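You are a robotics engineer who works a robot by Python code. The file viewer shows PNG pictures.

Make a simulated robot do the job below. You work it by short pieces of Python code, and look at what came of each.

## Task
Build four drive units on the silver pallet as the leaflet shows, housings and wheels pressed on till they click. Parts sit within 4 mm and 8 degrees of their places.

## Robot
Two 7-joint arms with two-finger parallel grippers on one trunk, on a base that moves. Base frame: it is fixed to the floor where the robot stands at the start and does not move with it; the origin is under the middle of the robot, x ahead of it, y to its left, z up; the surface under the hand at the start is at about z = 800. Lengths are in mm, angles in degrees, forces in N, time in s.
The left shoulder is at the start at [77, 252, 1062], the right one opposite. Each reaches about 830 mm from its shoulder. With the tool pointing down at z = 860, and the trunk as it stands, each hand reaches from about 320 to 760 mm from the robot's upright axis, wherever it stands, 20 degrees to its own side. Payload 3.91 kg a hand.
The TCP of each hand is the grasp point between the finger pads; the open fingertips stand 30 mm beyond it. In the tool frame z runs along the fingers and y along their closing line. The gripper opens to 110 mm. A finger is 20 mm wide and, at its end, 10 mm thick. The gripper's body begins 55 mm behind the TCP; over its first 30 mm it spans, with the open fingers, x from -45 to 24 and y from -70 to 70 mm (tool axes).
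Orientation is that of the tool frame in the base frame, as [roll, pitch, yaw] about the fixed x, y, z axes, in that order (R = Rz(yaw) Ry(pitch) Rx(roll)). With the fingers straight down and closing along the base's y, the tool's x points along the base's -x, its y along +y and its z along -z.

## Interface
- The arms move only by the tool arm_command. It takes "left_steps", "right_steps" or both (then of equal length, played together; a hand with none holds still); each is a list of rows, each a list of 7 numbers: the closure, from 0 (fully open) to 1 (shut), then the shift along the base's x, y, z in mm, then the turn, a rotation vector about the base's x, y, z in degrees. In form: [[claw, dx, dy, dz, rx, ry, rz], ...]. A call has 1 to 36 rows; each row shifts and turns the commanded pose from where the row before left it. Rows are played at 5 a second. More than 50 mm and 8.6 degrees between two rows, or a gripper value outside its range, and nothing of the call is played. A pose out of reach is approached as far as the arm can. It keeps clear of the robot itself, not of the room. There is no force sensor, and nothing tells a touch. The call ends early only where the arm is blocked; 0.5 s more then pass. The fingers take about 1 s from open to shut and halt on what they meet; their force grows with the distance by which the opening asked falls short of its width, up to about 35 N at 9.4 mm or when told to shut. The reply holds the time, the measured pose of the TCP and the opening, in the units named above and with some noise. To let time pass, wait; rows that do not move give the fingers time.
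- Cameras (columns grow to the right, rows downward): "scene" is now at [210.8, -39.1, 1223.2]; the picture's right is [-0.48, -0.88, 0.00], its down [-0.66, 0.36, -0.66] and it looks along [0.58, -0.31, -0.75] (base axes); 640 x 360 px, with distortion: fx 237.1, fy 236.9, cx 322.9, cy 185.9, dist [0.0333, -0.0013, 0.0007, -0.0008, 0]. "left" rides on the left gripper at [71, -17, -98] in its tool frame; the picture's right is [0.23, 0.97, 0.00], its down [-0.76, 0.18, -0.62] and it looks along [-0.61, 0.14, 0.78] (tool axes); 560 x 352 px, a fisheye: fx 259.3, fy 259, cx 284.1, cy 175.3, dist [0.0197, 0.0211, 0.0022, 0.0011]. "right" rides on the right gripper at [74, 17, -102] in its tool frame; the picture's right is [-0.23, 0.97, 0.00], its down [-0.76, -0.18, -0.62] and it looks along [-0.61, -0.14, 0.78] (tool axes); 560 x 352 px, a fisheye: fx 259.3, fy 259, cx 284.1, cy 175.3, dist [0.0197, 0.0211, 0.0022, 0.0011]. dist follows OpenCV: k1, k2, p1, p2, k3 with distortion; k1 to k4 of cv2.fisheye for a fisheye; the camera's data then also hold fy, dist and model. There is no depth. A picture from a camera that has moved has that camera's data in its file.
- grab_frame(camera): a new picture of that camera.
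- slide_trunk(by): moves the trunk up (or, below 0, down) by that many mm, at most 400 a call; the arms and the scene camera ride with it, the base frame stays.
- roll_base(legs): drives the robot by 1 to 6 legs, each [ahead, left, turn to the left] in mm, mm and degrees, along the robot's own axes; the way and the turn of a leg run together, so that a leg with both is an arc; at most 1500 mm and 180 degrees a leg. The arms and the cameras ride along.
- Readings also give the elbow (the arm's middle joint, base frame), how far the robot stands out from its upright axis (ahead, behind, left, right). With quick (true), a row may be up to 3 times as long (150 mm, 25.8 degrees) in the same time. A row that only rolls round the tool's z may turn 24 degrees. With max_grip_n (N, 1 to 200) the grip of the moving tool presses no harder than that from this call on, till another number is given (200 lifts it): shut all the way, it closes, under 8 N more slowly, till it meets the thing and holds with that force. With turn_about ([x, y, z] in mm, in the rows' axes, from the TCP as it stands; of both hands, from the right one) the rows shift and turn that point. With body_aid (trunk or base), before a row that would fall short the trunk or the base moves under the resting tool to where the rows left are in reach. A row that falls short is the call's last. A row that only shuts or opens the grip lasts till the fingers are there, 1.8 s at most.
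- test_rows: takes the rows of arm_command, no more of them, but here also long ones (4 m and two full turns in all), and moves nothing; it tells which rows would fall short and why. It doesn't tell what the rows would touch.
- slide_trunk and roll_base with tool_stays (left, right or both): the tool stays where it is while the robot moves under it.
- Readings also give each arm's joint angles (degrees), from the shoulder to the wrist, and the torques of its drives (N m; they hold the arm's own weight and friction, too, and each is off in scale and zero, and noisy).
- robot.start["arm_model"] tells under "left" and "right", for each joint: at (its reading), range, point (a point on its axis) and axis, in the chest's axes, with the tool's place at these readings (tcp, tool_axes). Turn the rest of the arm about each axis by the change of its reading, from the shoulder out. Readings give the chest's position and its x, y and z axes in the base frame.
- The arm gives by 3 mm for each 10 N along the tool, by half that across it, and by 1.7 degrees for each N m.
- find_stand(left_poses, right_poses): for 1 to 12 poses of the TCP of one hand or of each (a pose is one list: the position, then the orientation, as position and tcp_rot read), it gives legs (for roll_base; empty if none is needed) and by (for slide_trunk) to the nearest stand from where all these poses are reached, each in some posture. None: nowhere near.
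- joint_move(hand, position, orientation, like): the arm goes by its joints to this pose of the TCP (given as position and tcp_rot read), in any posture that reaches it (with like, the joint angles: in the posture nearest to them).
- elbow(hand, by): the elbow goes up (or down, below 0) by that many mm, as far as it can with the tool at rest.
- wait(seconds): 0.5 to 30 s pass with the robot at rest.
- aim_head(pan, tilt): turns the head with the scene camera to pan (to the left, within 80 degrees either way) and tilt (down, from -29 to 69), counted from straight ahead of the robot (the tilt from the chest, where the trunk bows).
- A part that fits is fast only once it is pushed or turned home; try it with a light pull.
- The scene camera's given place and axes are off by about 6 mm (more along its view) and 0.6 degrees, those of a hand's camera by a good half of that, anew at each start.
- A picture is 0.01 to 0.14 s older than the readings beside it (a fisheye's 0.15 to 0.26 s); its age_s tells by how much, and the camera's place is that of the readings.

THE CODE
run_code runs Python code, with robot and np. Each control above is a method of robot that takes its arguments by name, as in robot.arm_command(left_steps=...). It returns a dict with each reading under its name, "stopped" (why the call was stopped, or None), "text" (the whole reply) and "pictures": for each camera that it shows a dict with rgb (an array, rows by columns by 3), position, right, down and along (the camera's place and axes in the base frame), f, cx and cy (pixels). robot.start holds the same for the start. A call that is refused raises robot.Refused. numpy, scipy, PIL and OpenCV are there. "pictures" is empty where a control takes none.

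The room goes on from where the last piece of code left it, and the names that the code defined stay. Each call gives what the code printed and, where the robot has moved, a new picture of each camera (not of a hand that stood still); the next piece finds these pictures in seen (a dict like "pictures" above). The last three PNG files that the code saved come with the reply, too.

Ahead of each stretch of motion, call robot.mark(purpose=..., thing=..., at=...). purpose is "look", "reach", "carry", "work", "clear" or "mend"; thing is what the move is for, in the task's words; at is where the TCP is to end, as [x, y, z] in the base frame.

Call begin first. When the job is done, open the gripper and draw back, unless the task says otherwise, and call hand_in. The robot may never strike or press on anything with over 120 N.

Request:
begin()

```text
The code runs in /workdir/runs/start0.
time_s: 0.0
left_position: [428.5, -50.9, 1079.4]
left_tcp_rot: [-180.0, 0.1, 180.0]
left_grip_width: 109.9
left_joint angles: [137.6, 2.2, -71.4, 86.3, -75.1, 109.5, -90.8]
left_joint torques: [16.08, 1.54, 10.08, -0.52, -0.1, 0.12, -0.04]
left_elbow: [396.2, 236.5, 1158.1]
right_position: [366.2, -410.1, 1058.1]
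right_tcp_rot: [-179.9, 0.0, -179.9]
right_grip_width: 110.3
right_joint angles: [34.4, 111.2, 19.9, 118.9, 119.3, -97.7, 34.2]
right_joint torques: [6.89, 13.63, 6.12, -4.62, 0.0, -0.08, -0.04]
right_elbow: [98.0, -559.7, 1195.5]
trunk travel left (down, up): [-325.0, 189.0]
robot x, y, heading: [-2.2, 4.2, 0.1]
stands out: [485.0, 311.0, 316.0, 637.0]
chest position: [59.9, 0.6, 1072.0]
chest axes: [[0.8457, 0.0, -0.5337], [0.0, 1.0, 0.0], [0.5337, 0.0, 0.8457]]
head pan, tilt: [-28.5, 48.8]
at 0 s; pictures: scene, right, left
```

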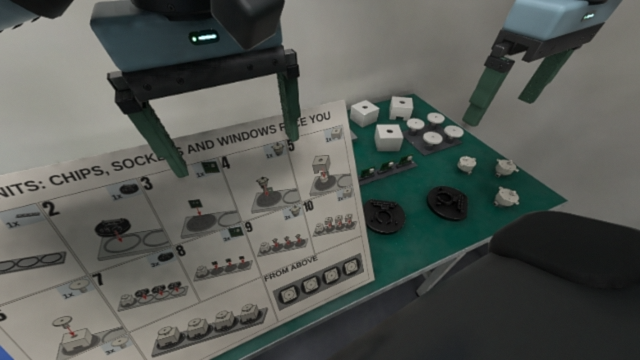

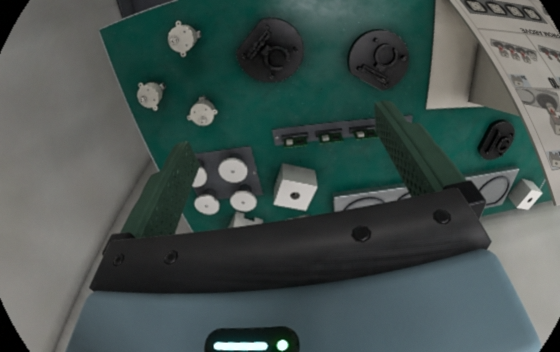

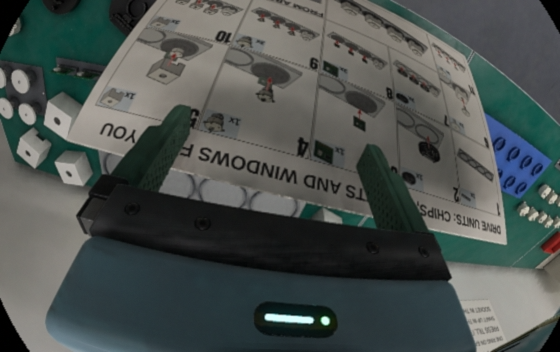

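```python
import numpy as np, cv2, json, os
from PIL import Image
print(robot.start.keys())
for k,v in robot.start.items():
    if k not in('pictures',): print(k, v)
for c,p in robot.start['pictures'].items():
    print(c,{k:v for k,v in p.items() if k!='rgb'})
def save(p,name,scale=2,box=None):
    im=p['rgb'] if isinstance(p,dict) else p
    if box is not None:
        im=im[box[1]:box[3],box[0]:box[2]]
    im=cv2.resize(np.ascontiguousarray(im),None,fx=scale,fy=scale,interpolation=cv2.INTER_CUBIC)
    Image.fromarray(im).save(name)
P=robot.start['pictures']
save(P['scene'],'a.png',3);save(P['left'],'b.png',3);save(P['right'],'c.png',3)
print(os.getcwd(), os.listdir('.'))
```

```text
dict_keys(['stopped', 'text', 'time_s', 'left_position', 'left_tcp_rot', 'left_grip_width', 'left_joint angles', 'left_joint torques', 'left_elbow', 'right_position', 'right_tcp_rot', 'right_grip_width', 'right_joint angles', 'right_joint torques', 'right_elbow', 'trunk travel left (down, up)', 'robot x, y, heading', 'stands out', 'chest position', 'chest axes', 'head pan, tilt', 'pictures', 'arm_model'])
stopped None
text time_s: 0.0
left_position: [428.5, -50.9, 1079.4]
left_tcp_rot: [-180.0, 0.1, 180.0]
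left_grip_width: 109.9
left_joint angles: [137.6, 2.2, -71.4, 86.3, -75.1, 109.5, -90.8]
left_joint torques: [16.08, 1.54, 10.08, -0.52, -0.1, 0.12, -0.04]
left_elbow: [396.2, 236.5, 1158.1]
right_position: [366.2, -410.1, 1058.1]
right_tcp_rot: [-179.9, 0.0, -179.9]
right_grip_width: 110.3
right_joint angles: [34.4, 111.2, 19.9, 118.9, 119.3, -97.7, 34.2]
right_joint torques: [6.89, 13.63, 6.12, -4.62, 0.0, -0.08, -0.04]
right_elbow: [98.0, -559.7, 1195.5]
trunk travel left (down, up): [-325.0, 189.0]
robot x, y, heading: [-2.2, 4.2, 0.1]
stands out: [485.0, 311.0, 316.0, 637.0]
chest position: [59.9, 0.6, 1072.0]
chest axes: [[0.8457, 0.0, -0.5337], [0.0, 1.0, 0.0], [0.5337, 0.0, 0.8457]]
head pan, tilt: [-28.5, 48.8]
time_s 0.0
left_position [428.5, -50.9, 1079.4]
left_tcp_rot [-180.0, 0.1, 180.0]
left_grip_width 109.9
left_joint angles [137.6, 2.2, -71.4, 86.3, -75.1, 109.5, -90.8]
left_joint torques [16.08, 1.54, 10.08, -0.52, -0.1, 0.12, -0.04]
left_elbow [396.2, 236.5, 1158.1]
right_position [366.2, -410.1, 1058.1]
right_tcp_rot [-179.9, 0.0, -179.9]
right_grip_width 110.3
right_joint angles [34.4, 111.2, 19.9, 118.9, 119.3, -97.7, 34.2]
right_joint torques [6.89, 13.63, 6.12, -4.62, 0.0, -0.08, -0.04]
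right_elbow [98.0, -559.7, 1195.5]
trunk travel left (down, up) [-325.0, 189.0]
robot x, y, heading [-2.2, 4.2, 0.1]
stands out [485.0, 311.0, 316.0, 637.0]
chest position [59.9, 0.6, 1072.0]
chest axes [[0.8457, 0.0, -0.5337], [0.0, 1.0, 0.0], [0.5337, 0.0, 0.8457]]
head pan, tilt [-28.5, 48.8]
arm_model {'left': {'at': [137.56, 2.18, -71.39, 86.32, -75.09, 109.51, -90.77], 'range': [[-66.0, 170.0], [-23.0, 147.0], [-147.0, 147.0], [2.0, 144.0], [-164.0, 164.0], [-115.0, 115.0], [-172.0, 172.0]], 'point': [[20.0, 182.0, 0.0], [20.0, 252.0, 0.0], [87.3, 255.8, 73.6], [238.1, 236.2, 252.7], [242.2, 146.5, 302.7], [207.2, -50.4, 363.0], [236.6, -50.4, 316.5]], 'axis': [[0.0, -1.0, 0.0], [-0.738, 0.0, 0.6748], [-0.6743, -0.038, -0.7375], [0.7076, -0.3189, -0.6306], [0.1675, 0.9426, -0.2887], [0.8454, 0.0133, 0.5339], [-0.534, -0.0005, 0.8455]], 'slides': [False, False, False, False, False, False, False], 'tcp': [308.7, -50.3, 202.3], 'tool_axes': [[-0.8455, 0.0002, -0.534], [-0.0001, 1.0, 0.0005], [0.534, 0.0005, -0.8455]]}, 'right': {'at': [34.37, 111.17, 19.86, 118.87, 119.33, -97.65, 34.25], 'range': [[-66.0, 170.0], [-23.0, 147.0], [-147.0, 147.0], [2.0, 144.0], [-164.0, 164.0], [-115.0, 115.0], [-172.0, 172.0]], 'point': [[20.0, -182.0, 0.0], [20.0, -252.0, 0.0], [-0.4, -345.1, 29.8], [-29.9, -558.6, 123.0], [34.5, -526.5, 196.4], [164.3, -410.0, 311.3], [193.7, -410.0, 264.8]], 'axis': [[0.0, -1.0, 0.0], [-0.8254, 0.0, -0.5645], [-0.2039, -0.9325, 0.2981], [-0.7756, 0.3397, 0.5321], [0.6216, 0.5577, 0.55], [0.4757, -0.8266, 0.3006], [0.534, -0.0001, -0.8455]], 'slides': [False, False, False, False, False, False, False], 'tcp': [265.8, -410.0, 150.6], 'tool_axes': [[-0.8455, 0.0, -0.534], [0.0, 1.0, -0.0001], [0.534, -0.0001, -0.8455]]}}
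scene {'position': array([ 210.8,  -39.1, 1223.2]), 'right': array([-0.4764, -0.8792,  0.    ]), 'down': array([-0.6611,  0.3583, -0.6592]), 'along': array([ 0.5796, -0.3141, -0.752 ]), 'f': 237.1, 'cx': 322.9, 'cy': 185.9, 'fy': 236.9, 'dist': array([ 0.0333, -0.0013,  0.0007, -0.0008,  0.    ]), 'model': 'radial', 'age_s': 0.043}
right {'position': array([ 290.2, -391.4, 1160.6]), 'right': array([ 2.285e-01,  9.735e-01, -6.000e-04]), 'down': array([ 0.7607, -0.1782,  0.6241]), 'along': array([ 0.6075, -0.1431, -0.7813]), 'f': 259.3, 'cx': 284.1, 'cy': 175.3, 'fy': 259.0, 'dist': array([0.0197, 0.0211, 0.0022, 0.0011]), 'model': 'fisheye', 'age_s': 0.217}
left {'position': array([ 356.3,  -68.1, 1178.4]), 'right': array([-2.256e-01,  9.742e-01, -8.000e-04]), 'down': array([0.7618, 0.1769, 0.6232]), 'along': array([ 0.6072,  0.1399, -0.7821]), 'f': 259.3, 'cx': 284.1, 'cy': 175.3, 'fy': 259.0, 'dist': array([0.0197, 0.0211, 0.0022, 0.0011]), 'model': 'fisheye', 'age_s': 0.245}
/workdir/runs/start0 ['now.json', '.link', '.new', 'a.png', '.mark', 'c.png', '.shown', 'printed.txt', 'pics', 'b.png']
at 0 s; pictures: a.png, b.png, c.png
```

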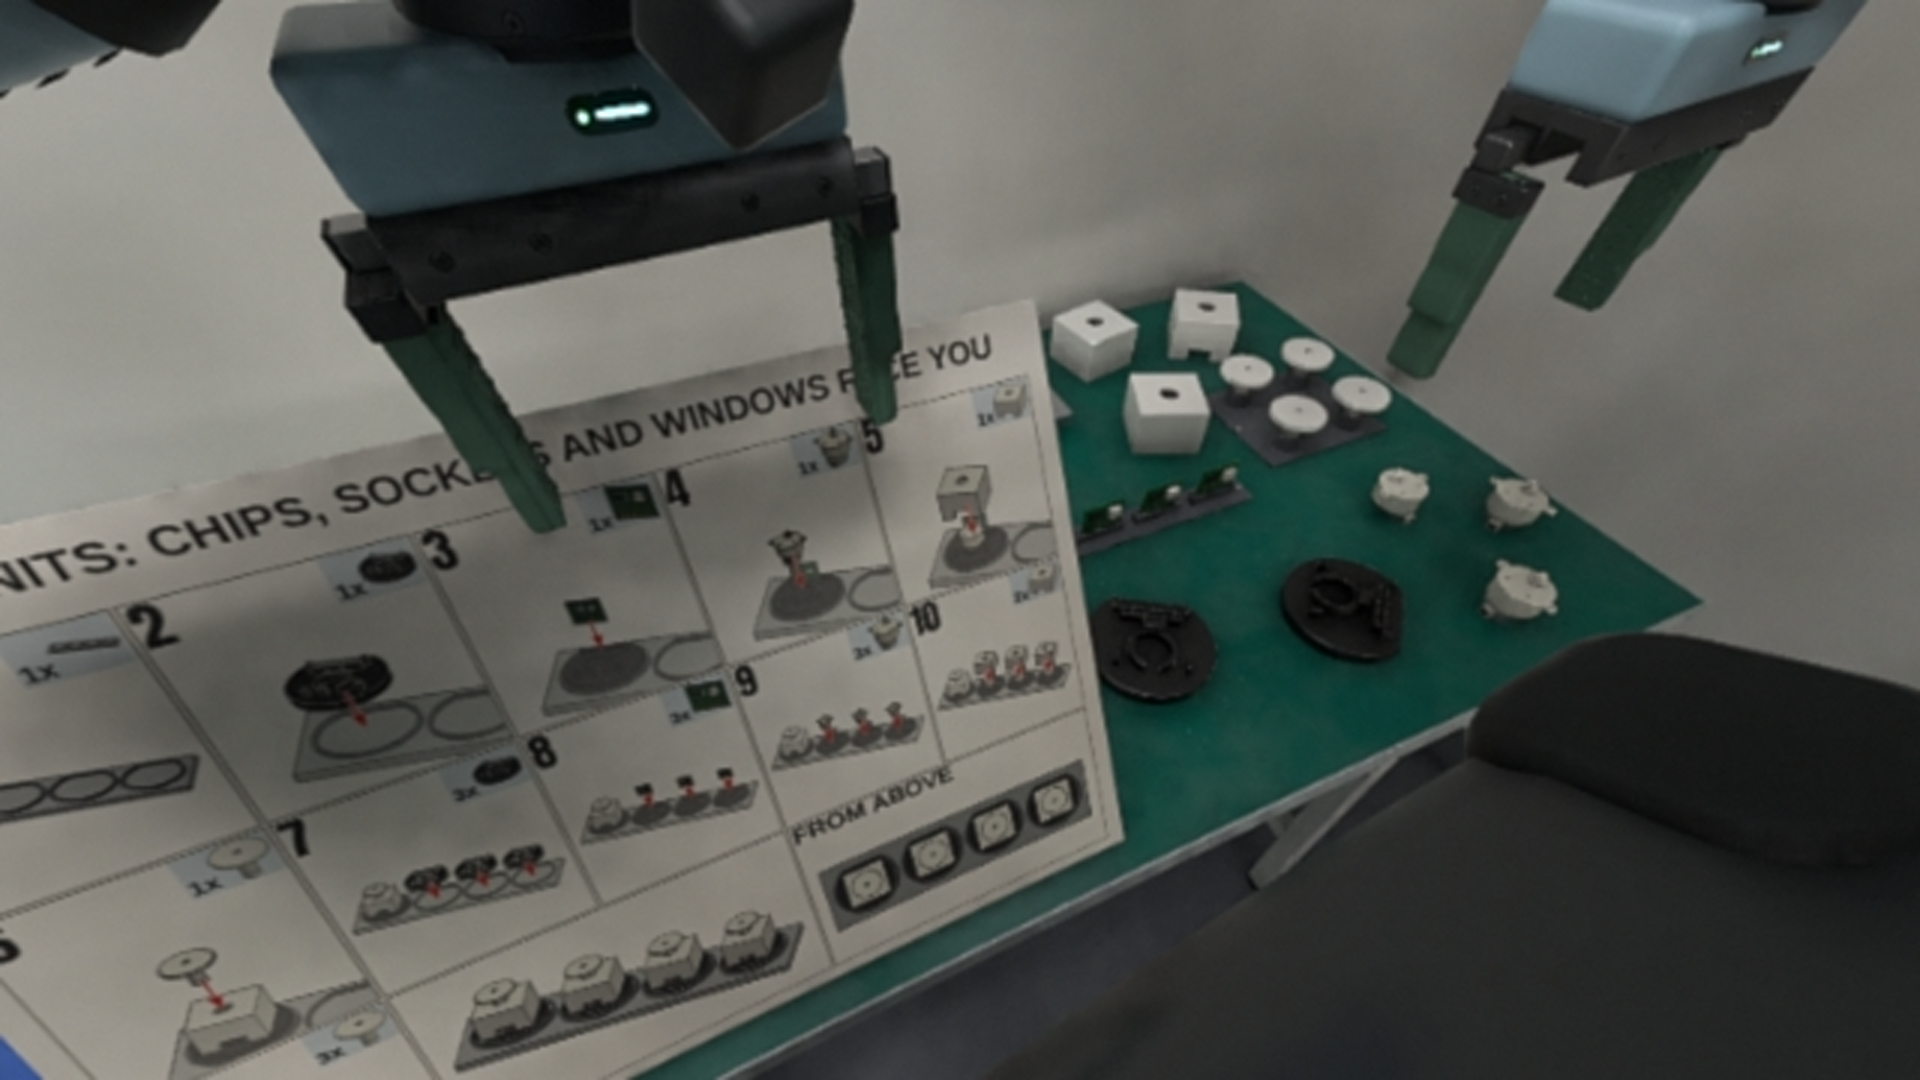

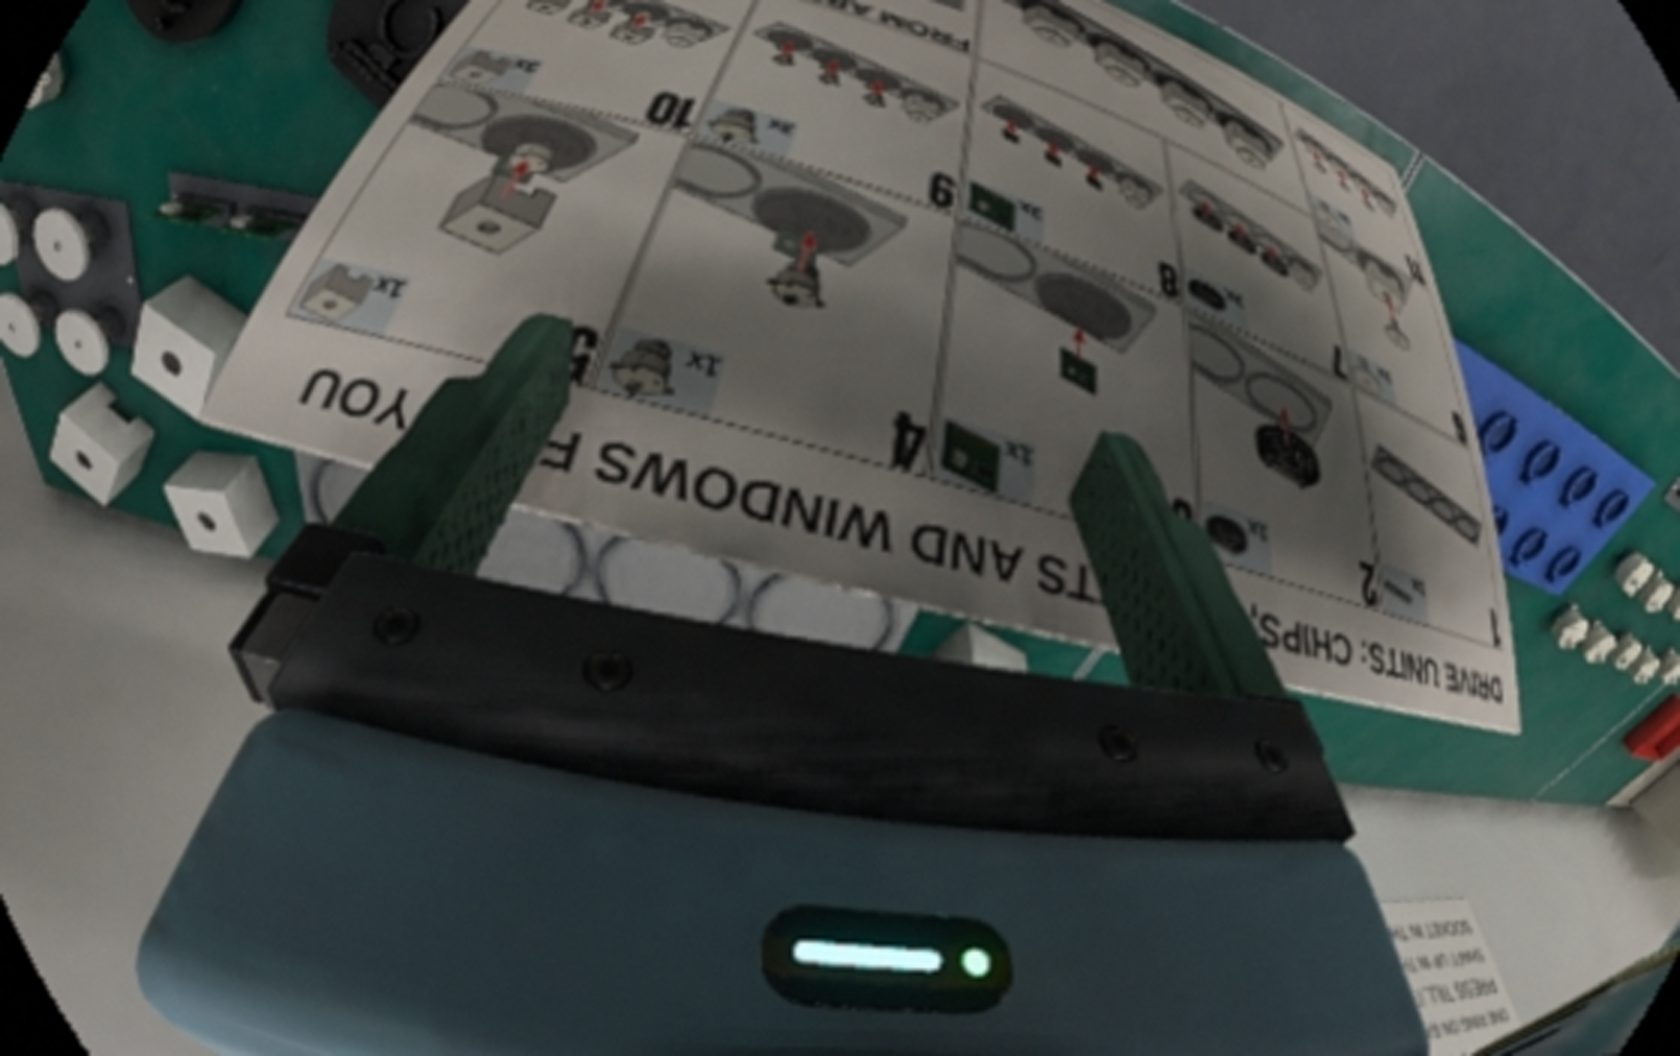

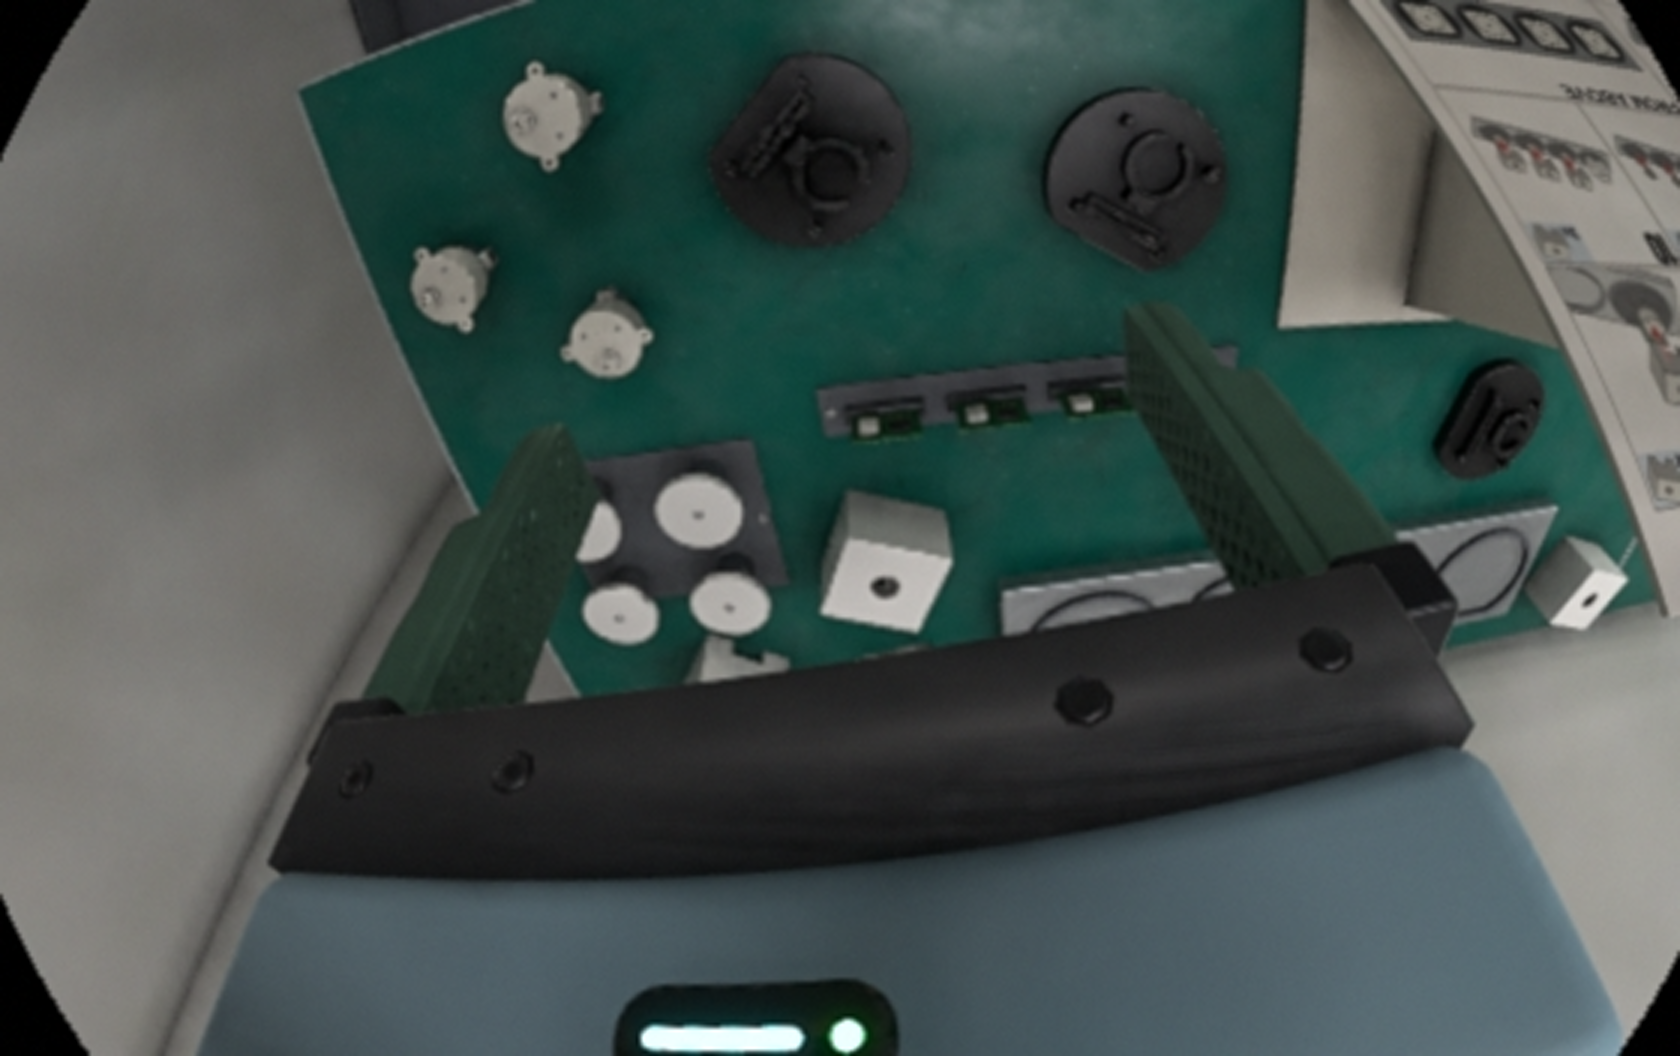

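```python
from scipy.spatial.transform import Rotation as Rot
def Kd(p):
    return np.array([[p['f'],0,p['cx']],[0,p.get('fy',p['f']),p['cy']],[0,0,1.]]),np.array(p['dist'],float)
def Rcam(p):
    R=np.stack([p['right'],p['down'],p['along']],1).astype(float)
    u,s,vt=np.linalg.svd(R); return u@vt
def proj(p,X):
    X=np.asarray(X,float); sh=X.shape[:-1]
    Xc=(X.reshape(-1,3)-p['position'])@Rcam(p)
    K,d=Kd(p)
    if p['model']=='fisheye':
        r=np.hypot(Xc[:,0],Xc[:,1])+1e-12; th=np.arctan2(r,Xc[:,2])
        td=th*(1+d[0]*th**2+d[1]*th**4+d[2]*th**6+d[3]*th**8)
        x=Xc[:,0]/r*td;y=Xc[:,1]/r*td
    else:
        z=np.where(Xc[:,2]>1e-3,Xc[:,2],1e-3)
        a=Xc[:,0]/z;b=Xc[:,1]/z;r2=a*a+b*b
        r2c=np.minimum(r2,6)
        k=1+d[0]*r2c+d[1]*r2c**2+d[4]*r2c**3
        x=a*k+2*d[2]*a*b+d[3]*(r2+2*a*a); y=b*k+d[2]*(r2+2*b*b)+2*d[3]*a*b
    return np.stack([K[0,0]*x+K[0,2],K[1,1]*y+K[1,2]],1).reshape(sh+(2,))
def ray(p,uv):
    uv=np.asarray(uv,float); sh=uv.shape[:-1]; uv=uv.reshape(-1,2)
    K,d=Kd(p)
    x=(uv[:,0]-K[0,2])/K[0,0];y=(uv[:,1]-K[1,2])/K[1,1]
    if p['model']=='fisheye':
        td=np.hypot(x,y)+1e-12; th=td.copy()
        for i in range(20):
            f=th*(1+d[0]*th**2+d[1]*th**4+d[2]*th**6+d[3]*th**8)-td
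            df=1+3*d[0]*th**2+5*d[1]*th**4+7*d[2]*th**6+9*d[3]*th**8
            th-=f/df
        v=np.stack([x/td*np.sin(th),y/td*np.sin(th),np.cos(th)],1)
    else:
        a=x.copy();b=y.copy()
        for i in range(30):
            r2=a*a+b*b;k=1+d[0]*r2+d[1]*r2**2+d[4]*r2**3
            a=(x-(2*d[2]*a*b+d[3]*(r2+2*a*a)))/k; b=(y-(d[2]*(r2+2*b*b)+2*d[3]*a*b))/k
        v=np.stack([a,b,np.ones_like(a)],1); v/=np.linalg.norm(v,axis=1,keepdims=True)
    return (v@Rcam(p).T).reshape(sh+(3,))
def hit(p,uv,z):
    d=ray(p,uv); t=(z-p['position'][2])/d[...,2]
    return p['position']+d*t[...,None]
def tri(obs):
    A=np.zeros((3,3));b=np.zeros(3)
    for p,uv in obs:
        d=ray(p,uv);M=np.eye(3)-np.outer(d,d);A+=M;b+=M@p['position']
    X=np.linalg.solve(A,b)
    return X,[float(np.linalg.norm(np.cross(X-p['position'],ray(p,uv)))) for p,uv in obs]
def ortho(p,x0,x1,y0,y1,z,s=2,grid=50,gain=1.0,gamma=1.0):
    # picture: up = +x, right = -y
    ys=y1-(np.arange(int((y1-y0)*s))+.5)/s; xs=x1-(np.arange(int((x1-x0)*s))+.5)/s
    Y,X=np.meshgrid(ys,xs)
    uv=proj(p,np.stack([X,Y,np.full_like(X,z)],-1)).astype(np.float32)
    im=cv2.remap(np.ascontiguousarray(p['rgb']),uv[...,0],uv[...,1],cv2.INTER_CUBIC)
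    if gain!=1 or gamma!=1: im=np.clip(255*((im/255.)*gain)**gamma,0,255).astype(np.uint8)
    if grid:
        ov=im.copy()
        for x in np.arange(np.ceil(x0/grid)*grid,x1,grid):
            r=int((x1-x)*s);cv2.line(ov,(0,r),(im.shape[1],r),(255,255,0),1);cv2.putText(im,str(int(x)),(2,r-2),0,.45,(255,255,0),1);cv2.putText(ov,str(int(x)),(2,r-2),0,.45,(255,255,0),1)
        for y in np.arange(np.ceil(y0/grid)*grid,y1,grid):
            c=int((y1-y)*s);cv2.line(ov,(c,0),(c,im.shape[0]),(255,255,0),1);cv2.putText(im,str(int(y)),(c+2,12),0,.45,(255,255,0),1);cv2.putText(ov,str(int(y)),(c+2,12),0,.45,(255,255,0),1)
        im=cv2.addWeighted(im,.7,ov,.3,0)
    return im
def sv(im,name): Image.fromarray(im).save(name)
S0,L0,R0=P['scene'],P['left'],P['right']
sv(ortho(R0,200,800,-700,200,800),'a.png');sv(ortho(S0,200,800,-700,200,800),'b.png');sv(ortho(L0,150,850,-600,700,800,s=1.4),'c.png')
print('table corner',tri([(S0,(1703/3,602/3)),(R0,(300/3,92/3))]))
print('housing top',tri([(S0,(1169/3,394/3)),(R0,(885/3,586/3)),(L0,(171/3,362/3))]))
print('leaflet top right',tri([(S0,(1032/3,298/3)),(L0,(200/3,420/3))]))
print('wheel',tri([(S0,(1298/3,411/3)),(R0,(699/3,514/3)),(L0,(57/3,245/3))]))
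```

```text
table corner (array([ 242.22040775, -652.9928974 ,  810.04795497]), [1.3716069391082446, 1.3716069391074024])
housing top (array([ 588.54249893, -442.68483521,  840.12080173]), [4.513318437243143, 2.0326489080465815, 3.535323132039692])
leaflet top right (array([ 454.94499735, -200.27632574, 1059.25253884]), [4.310581874276355, 4.310581874273654])
wheel (array([ 519.77522026, -530.30465892,  834.64813782]), [4.705734513442878, 2.3785116453411863, 3.568101913532492])
at 0 s; pictures: a.png, b.png, c.png
```

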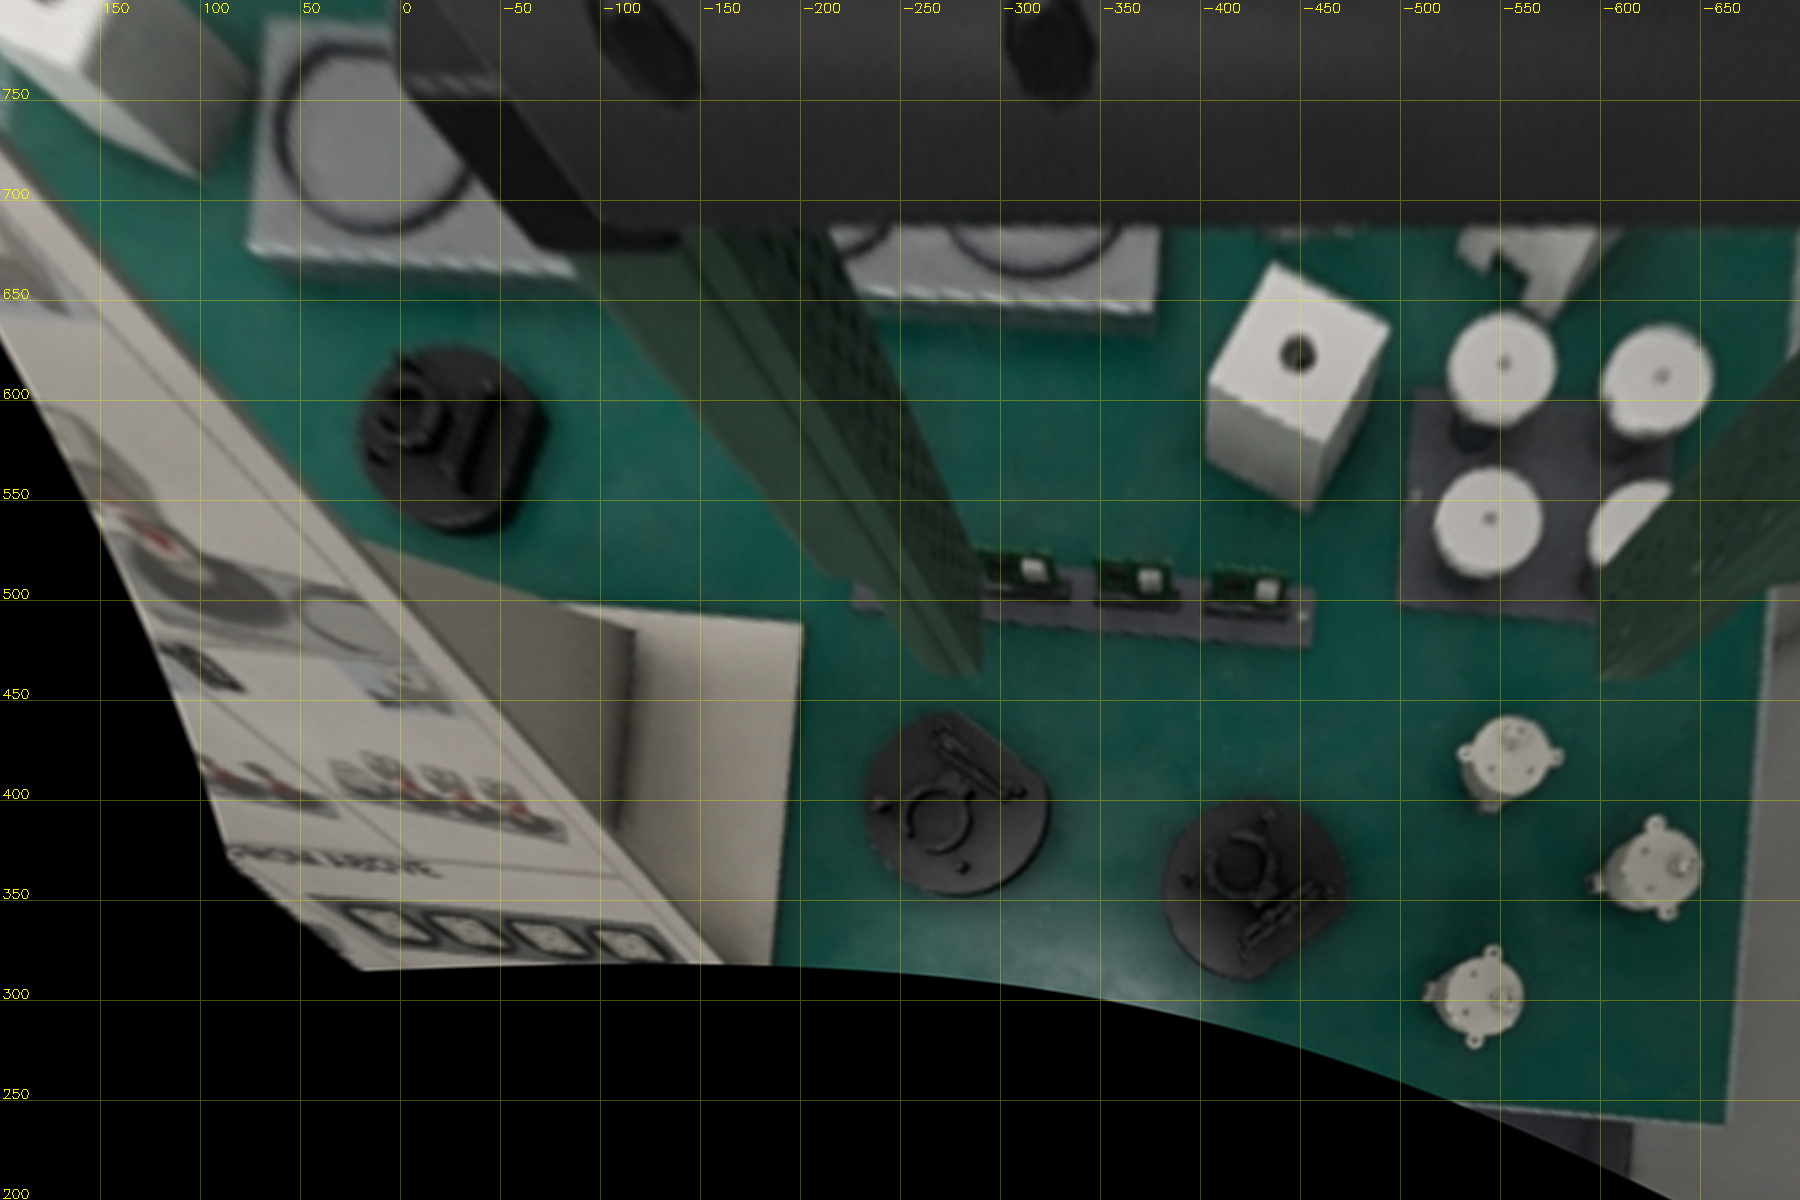

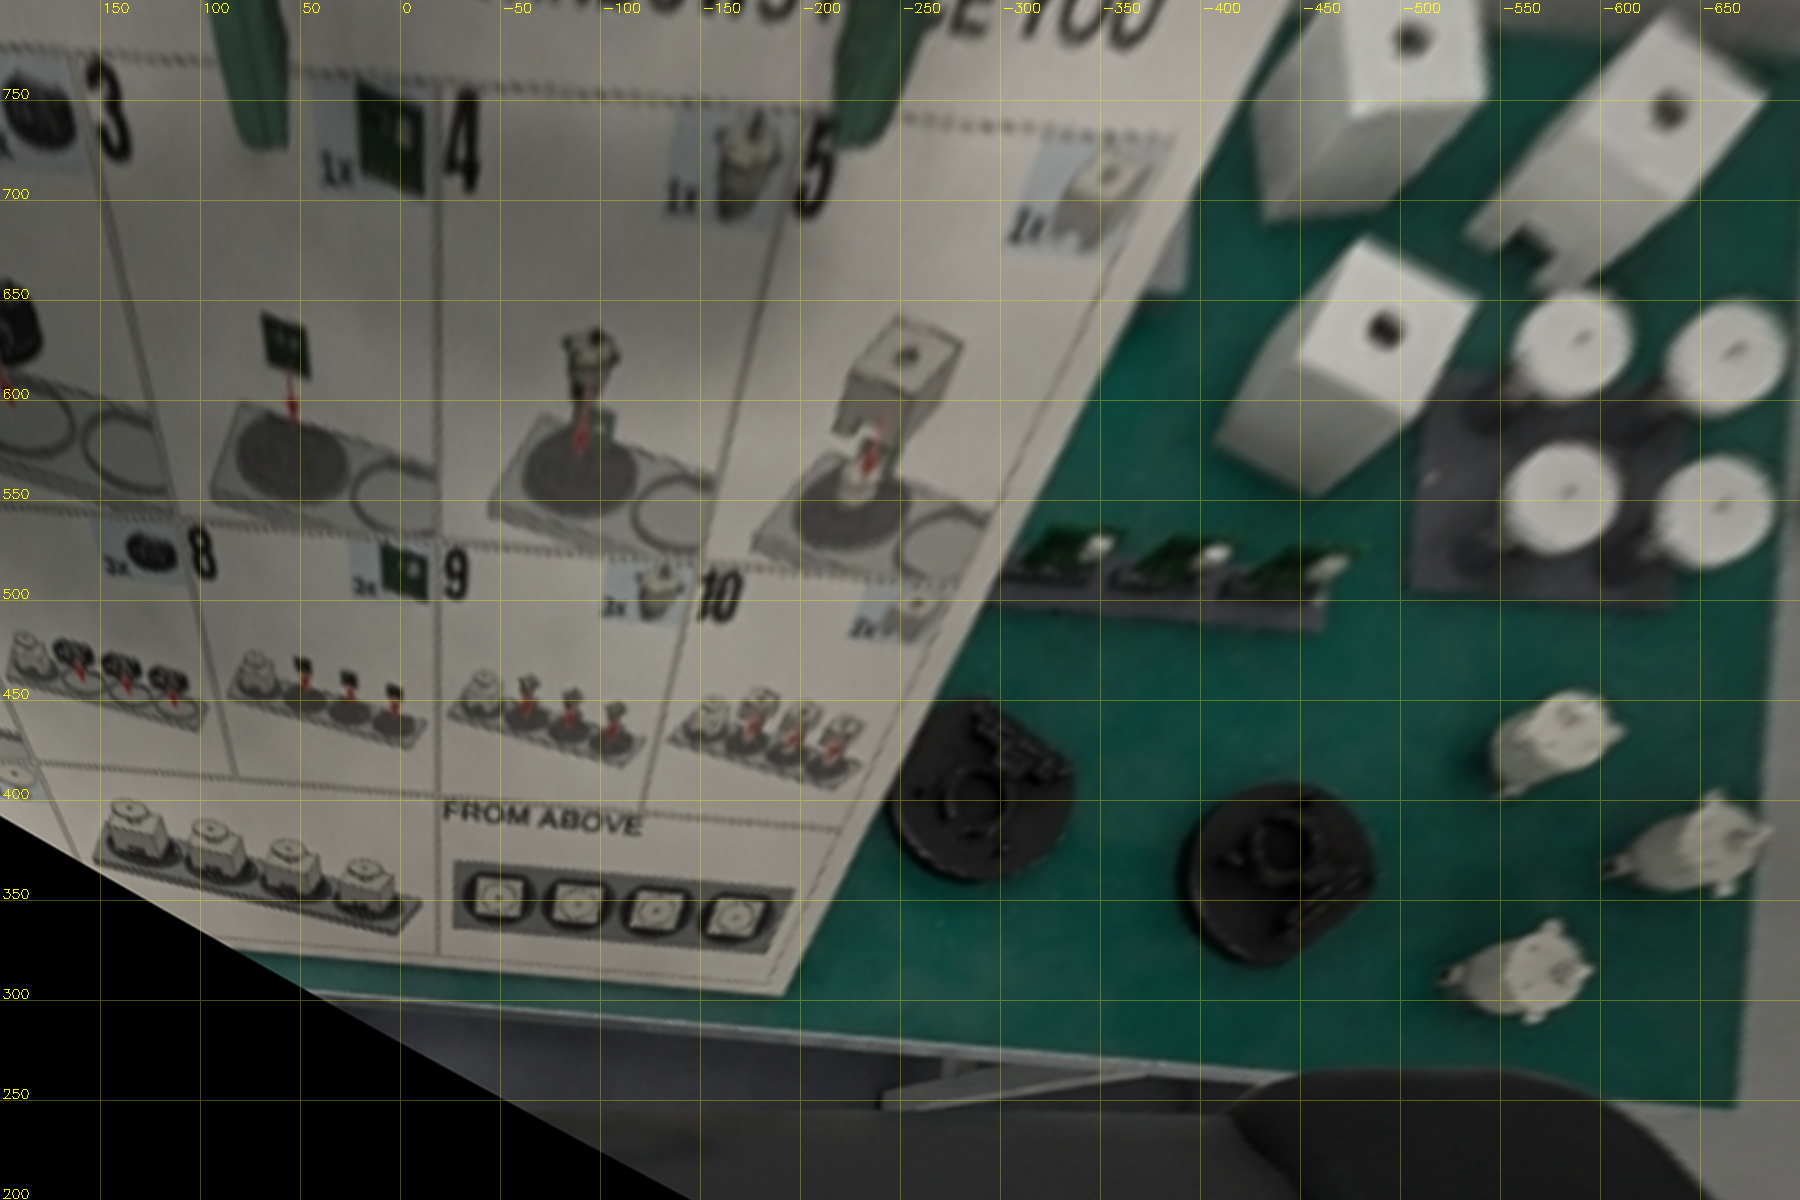

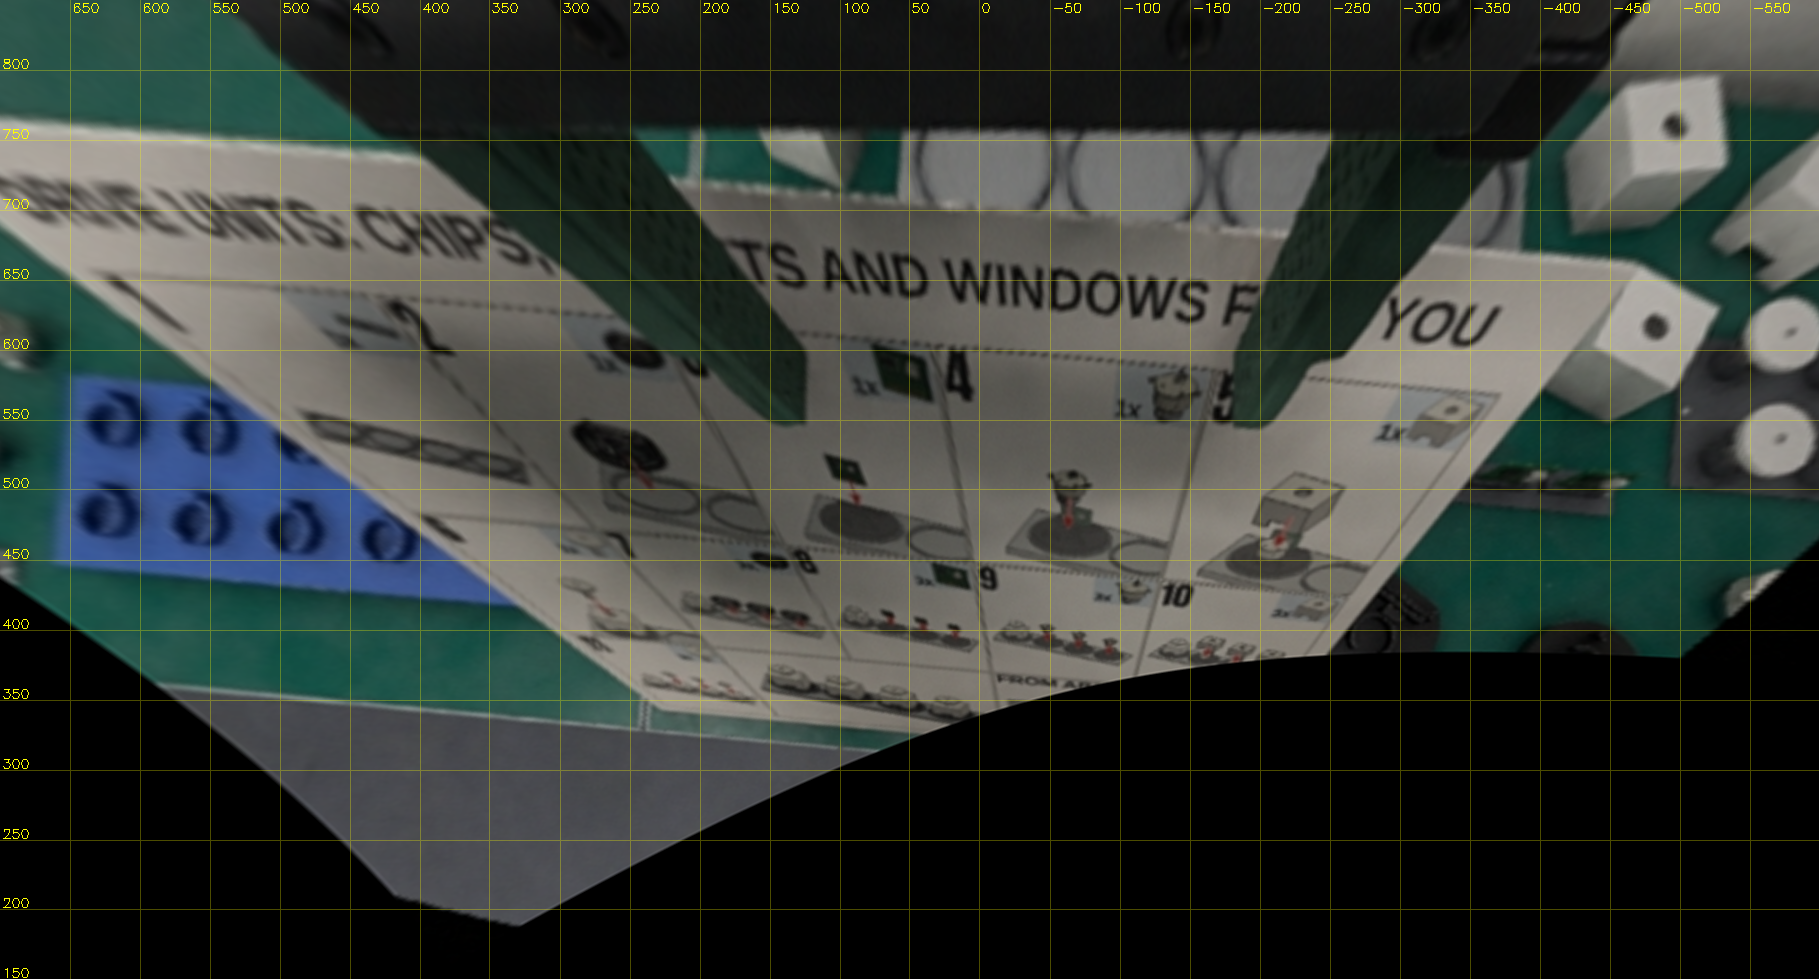

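```python
robot.mark(purpose="look",thing="leaflet",at=[428,-51,1079])
r=robot.aim_head(pan=12,tilt=50)
print(r['text'])
def grab(c,n=1):
    ims=[]
    for i in range(n):
        r=robot.grab_frame(camera=c); p=r['pictures'][c]; ims.append(p)
    q=dict(ims[-1]); q['rgb']=np.mean([p['rgb'] for p in ims],0).round().astype(np.uint8)
    for k in('position','right','down','along'): q[k]=np.mean([p[k] for p in ims],0)
    return q
S1=grab('scene',4)
print({k:v for k,v in S1.items() if k!='rgb'})
save(S1,'a.png',3)
```

```text
time_s: 1.5
left_position: [428.5, -50.9, 1079.4]
left_tcp_rot: [-180.0, 0.1, 180.0]
left_grip_width: 109.9
left_joint angles: [137.6, 2.2, -71.4, 86.3, -75.1, 109.5, -90.8]
left_joint torques: [16.43, 1.64, 9.64, -0.36, -0.16, 0.1, -0.06]
left_elbow: [396.2, 236.5, 1158.1]
right_position: [366.2, -410.2, 1058.1]
right_tcp_rot: [-179.9, 0.0, -179.9]
right_grip_width: 110.3
right_joint angles: [34.4, 111.2, 19.9, 118.9, 119.3, -97.7, 34.2]
right_joint torques: [6.66, 13.58, 6.05, -4.51, -0.01, -0.07, -0.05]
right_elbow: [98.0, -559.7, 1195.5]
trunk travel left (down, up): [-325.0, 189.0]
robot x, y, heading: [-2.2, 4.2, 0.1]
stands out: [485.0, 311.0, 316.0, 637.0]
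chest position: [59.9, 0.6, 1072.0]
chest axes: [[0.8457, 0.0, -0.5337], [0.0, 1.0, 0.0], [0.5337, 0.0, 0.8457]]
head pan, tilt: [11.9, 50.1]
{'position': array([ 217.7,   16.7, 1221.4]), 'right': array([ 0.2065, -0.9784,  0.    ]), 'down': array([-0.7502, -0.1584, -0.6419]), 'along': array([ 0.6281,  0.1326, -0.7668]), 'f': 237.1, 'cx': 322.9, 'cy': 185.9, 'fy': 236.9, 'dist': array([ 0.0333, -0.0013,  0.0007, -0.0008,  0.    ]), 'model': 'radial', 'age_s': 0.014}
at 1 s; pictures: scene, a.png
```

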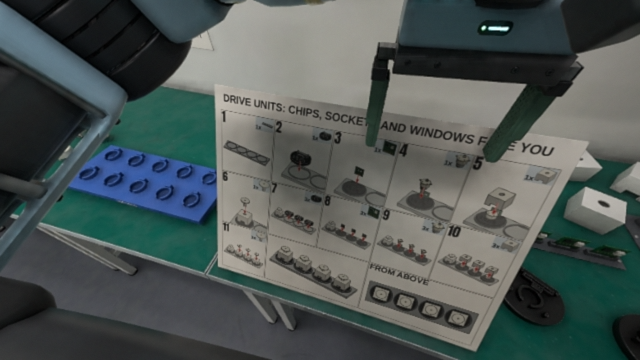

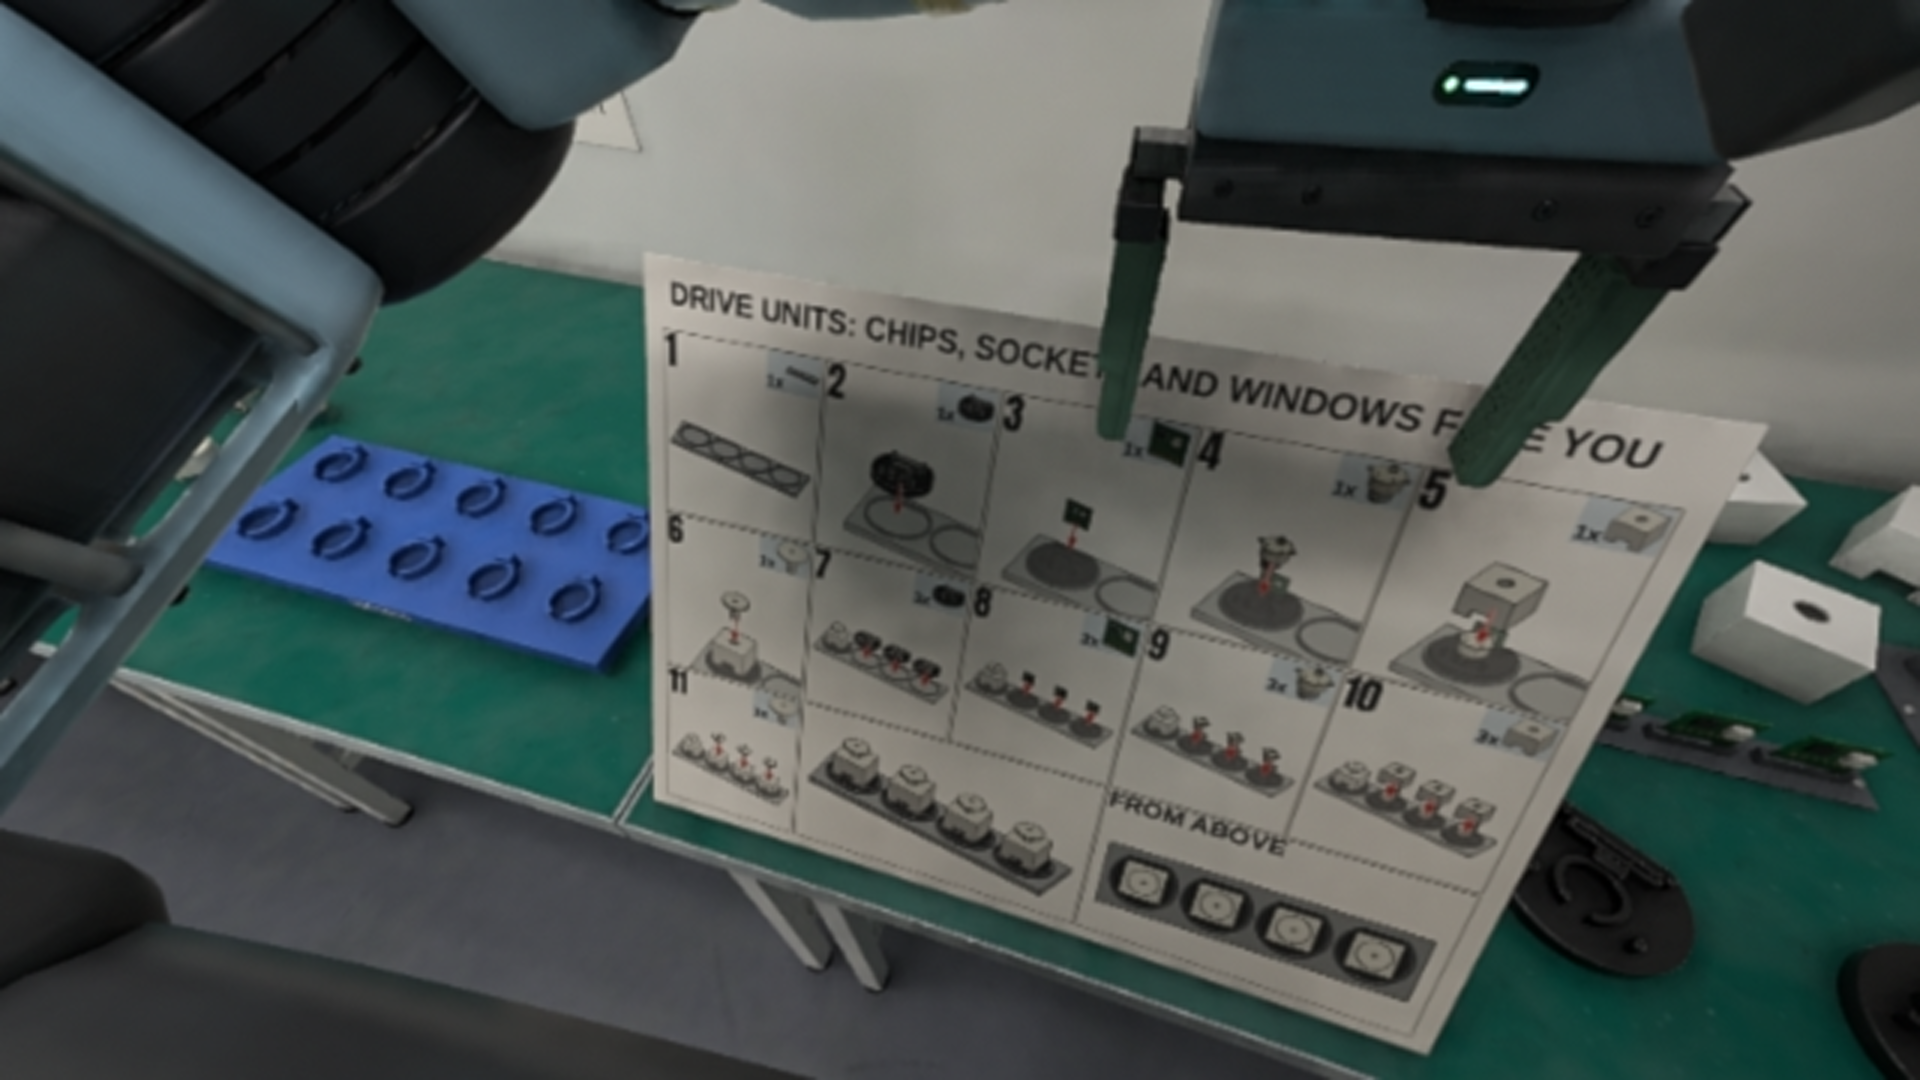

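```python
L1=grab('left',6); R1=grab('right',6); S1=grab('scene',8)
TL=tri([(S1,(645/3,253/3)),(L0,(1520/3,735/3))]);TR=tri([(S1,(1768/3,424/3)),(L0,(200/3,420/3)),(S0,(1032/3,298/3))])
BL=hit(S1,(655/3,801/3),802);BR=hit(S1,(1430/3,1052/3),802)
print(TL,TR,BL,BR)
TLp,TRp=TL[0],TR[0]
ex=(BR-BL);ex/=np.linalg.norm(ex); up=(TLp+TRp-BL-BR)/2; up-=ex*(up@ex); H=np.linalg.norm(up); up/=H
print(ex,up,H,np.linalg.norm(BR-BL))
def plane(p,O,e1,e2,a0,a1,b0,b1,s):
    A,B=np.meshgrid(a0+(np.arange(int((a1-a0)*s))+.5)/s, b1-(np.arange(int((b1-b0)*s))+.5)/s)
    uv=proj(p,O+A[...,None]*e1+B[...,None]*e2).astype(np.float32)
    return cv2.remap(np.ascontiguousarray(p['rgb']),uv[...,0],uv[...,1],cv2.INTER_LANCZOS4)
def br(im,g=1.5,gam=1): return np.clip(255*(im/255.*g)**gam,0,255).astype(np.uint8)
sv(br(plane(S1,BL,ex,up,-10,450,-10,310,4)),'a.png')
sv(br(plane(L1,BL,ex,up,-10,450,-10,310,4)),'b.png')
```

```text
(array([ 496.03665901,  225.39263428, 1056.4938964 ]), [3.105816716906327, 3.1058167169040583]) (array([ 450.92452336, -196.20954012, 1064.7319015 ]), [2.962463067298955, 5.492813244007302, 3.775113151586798]) [338.84274085 232.16150477 802.        ] [ 305.42576543 -190.30825205  802.        ]
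[-0.0788528  -0.99688627  0.        ] [ 0.50358506 -0.03983312  0.86302689] 299.6579861356343 423.7893222729073
at 1 s; pictures: a.png, b.png
```

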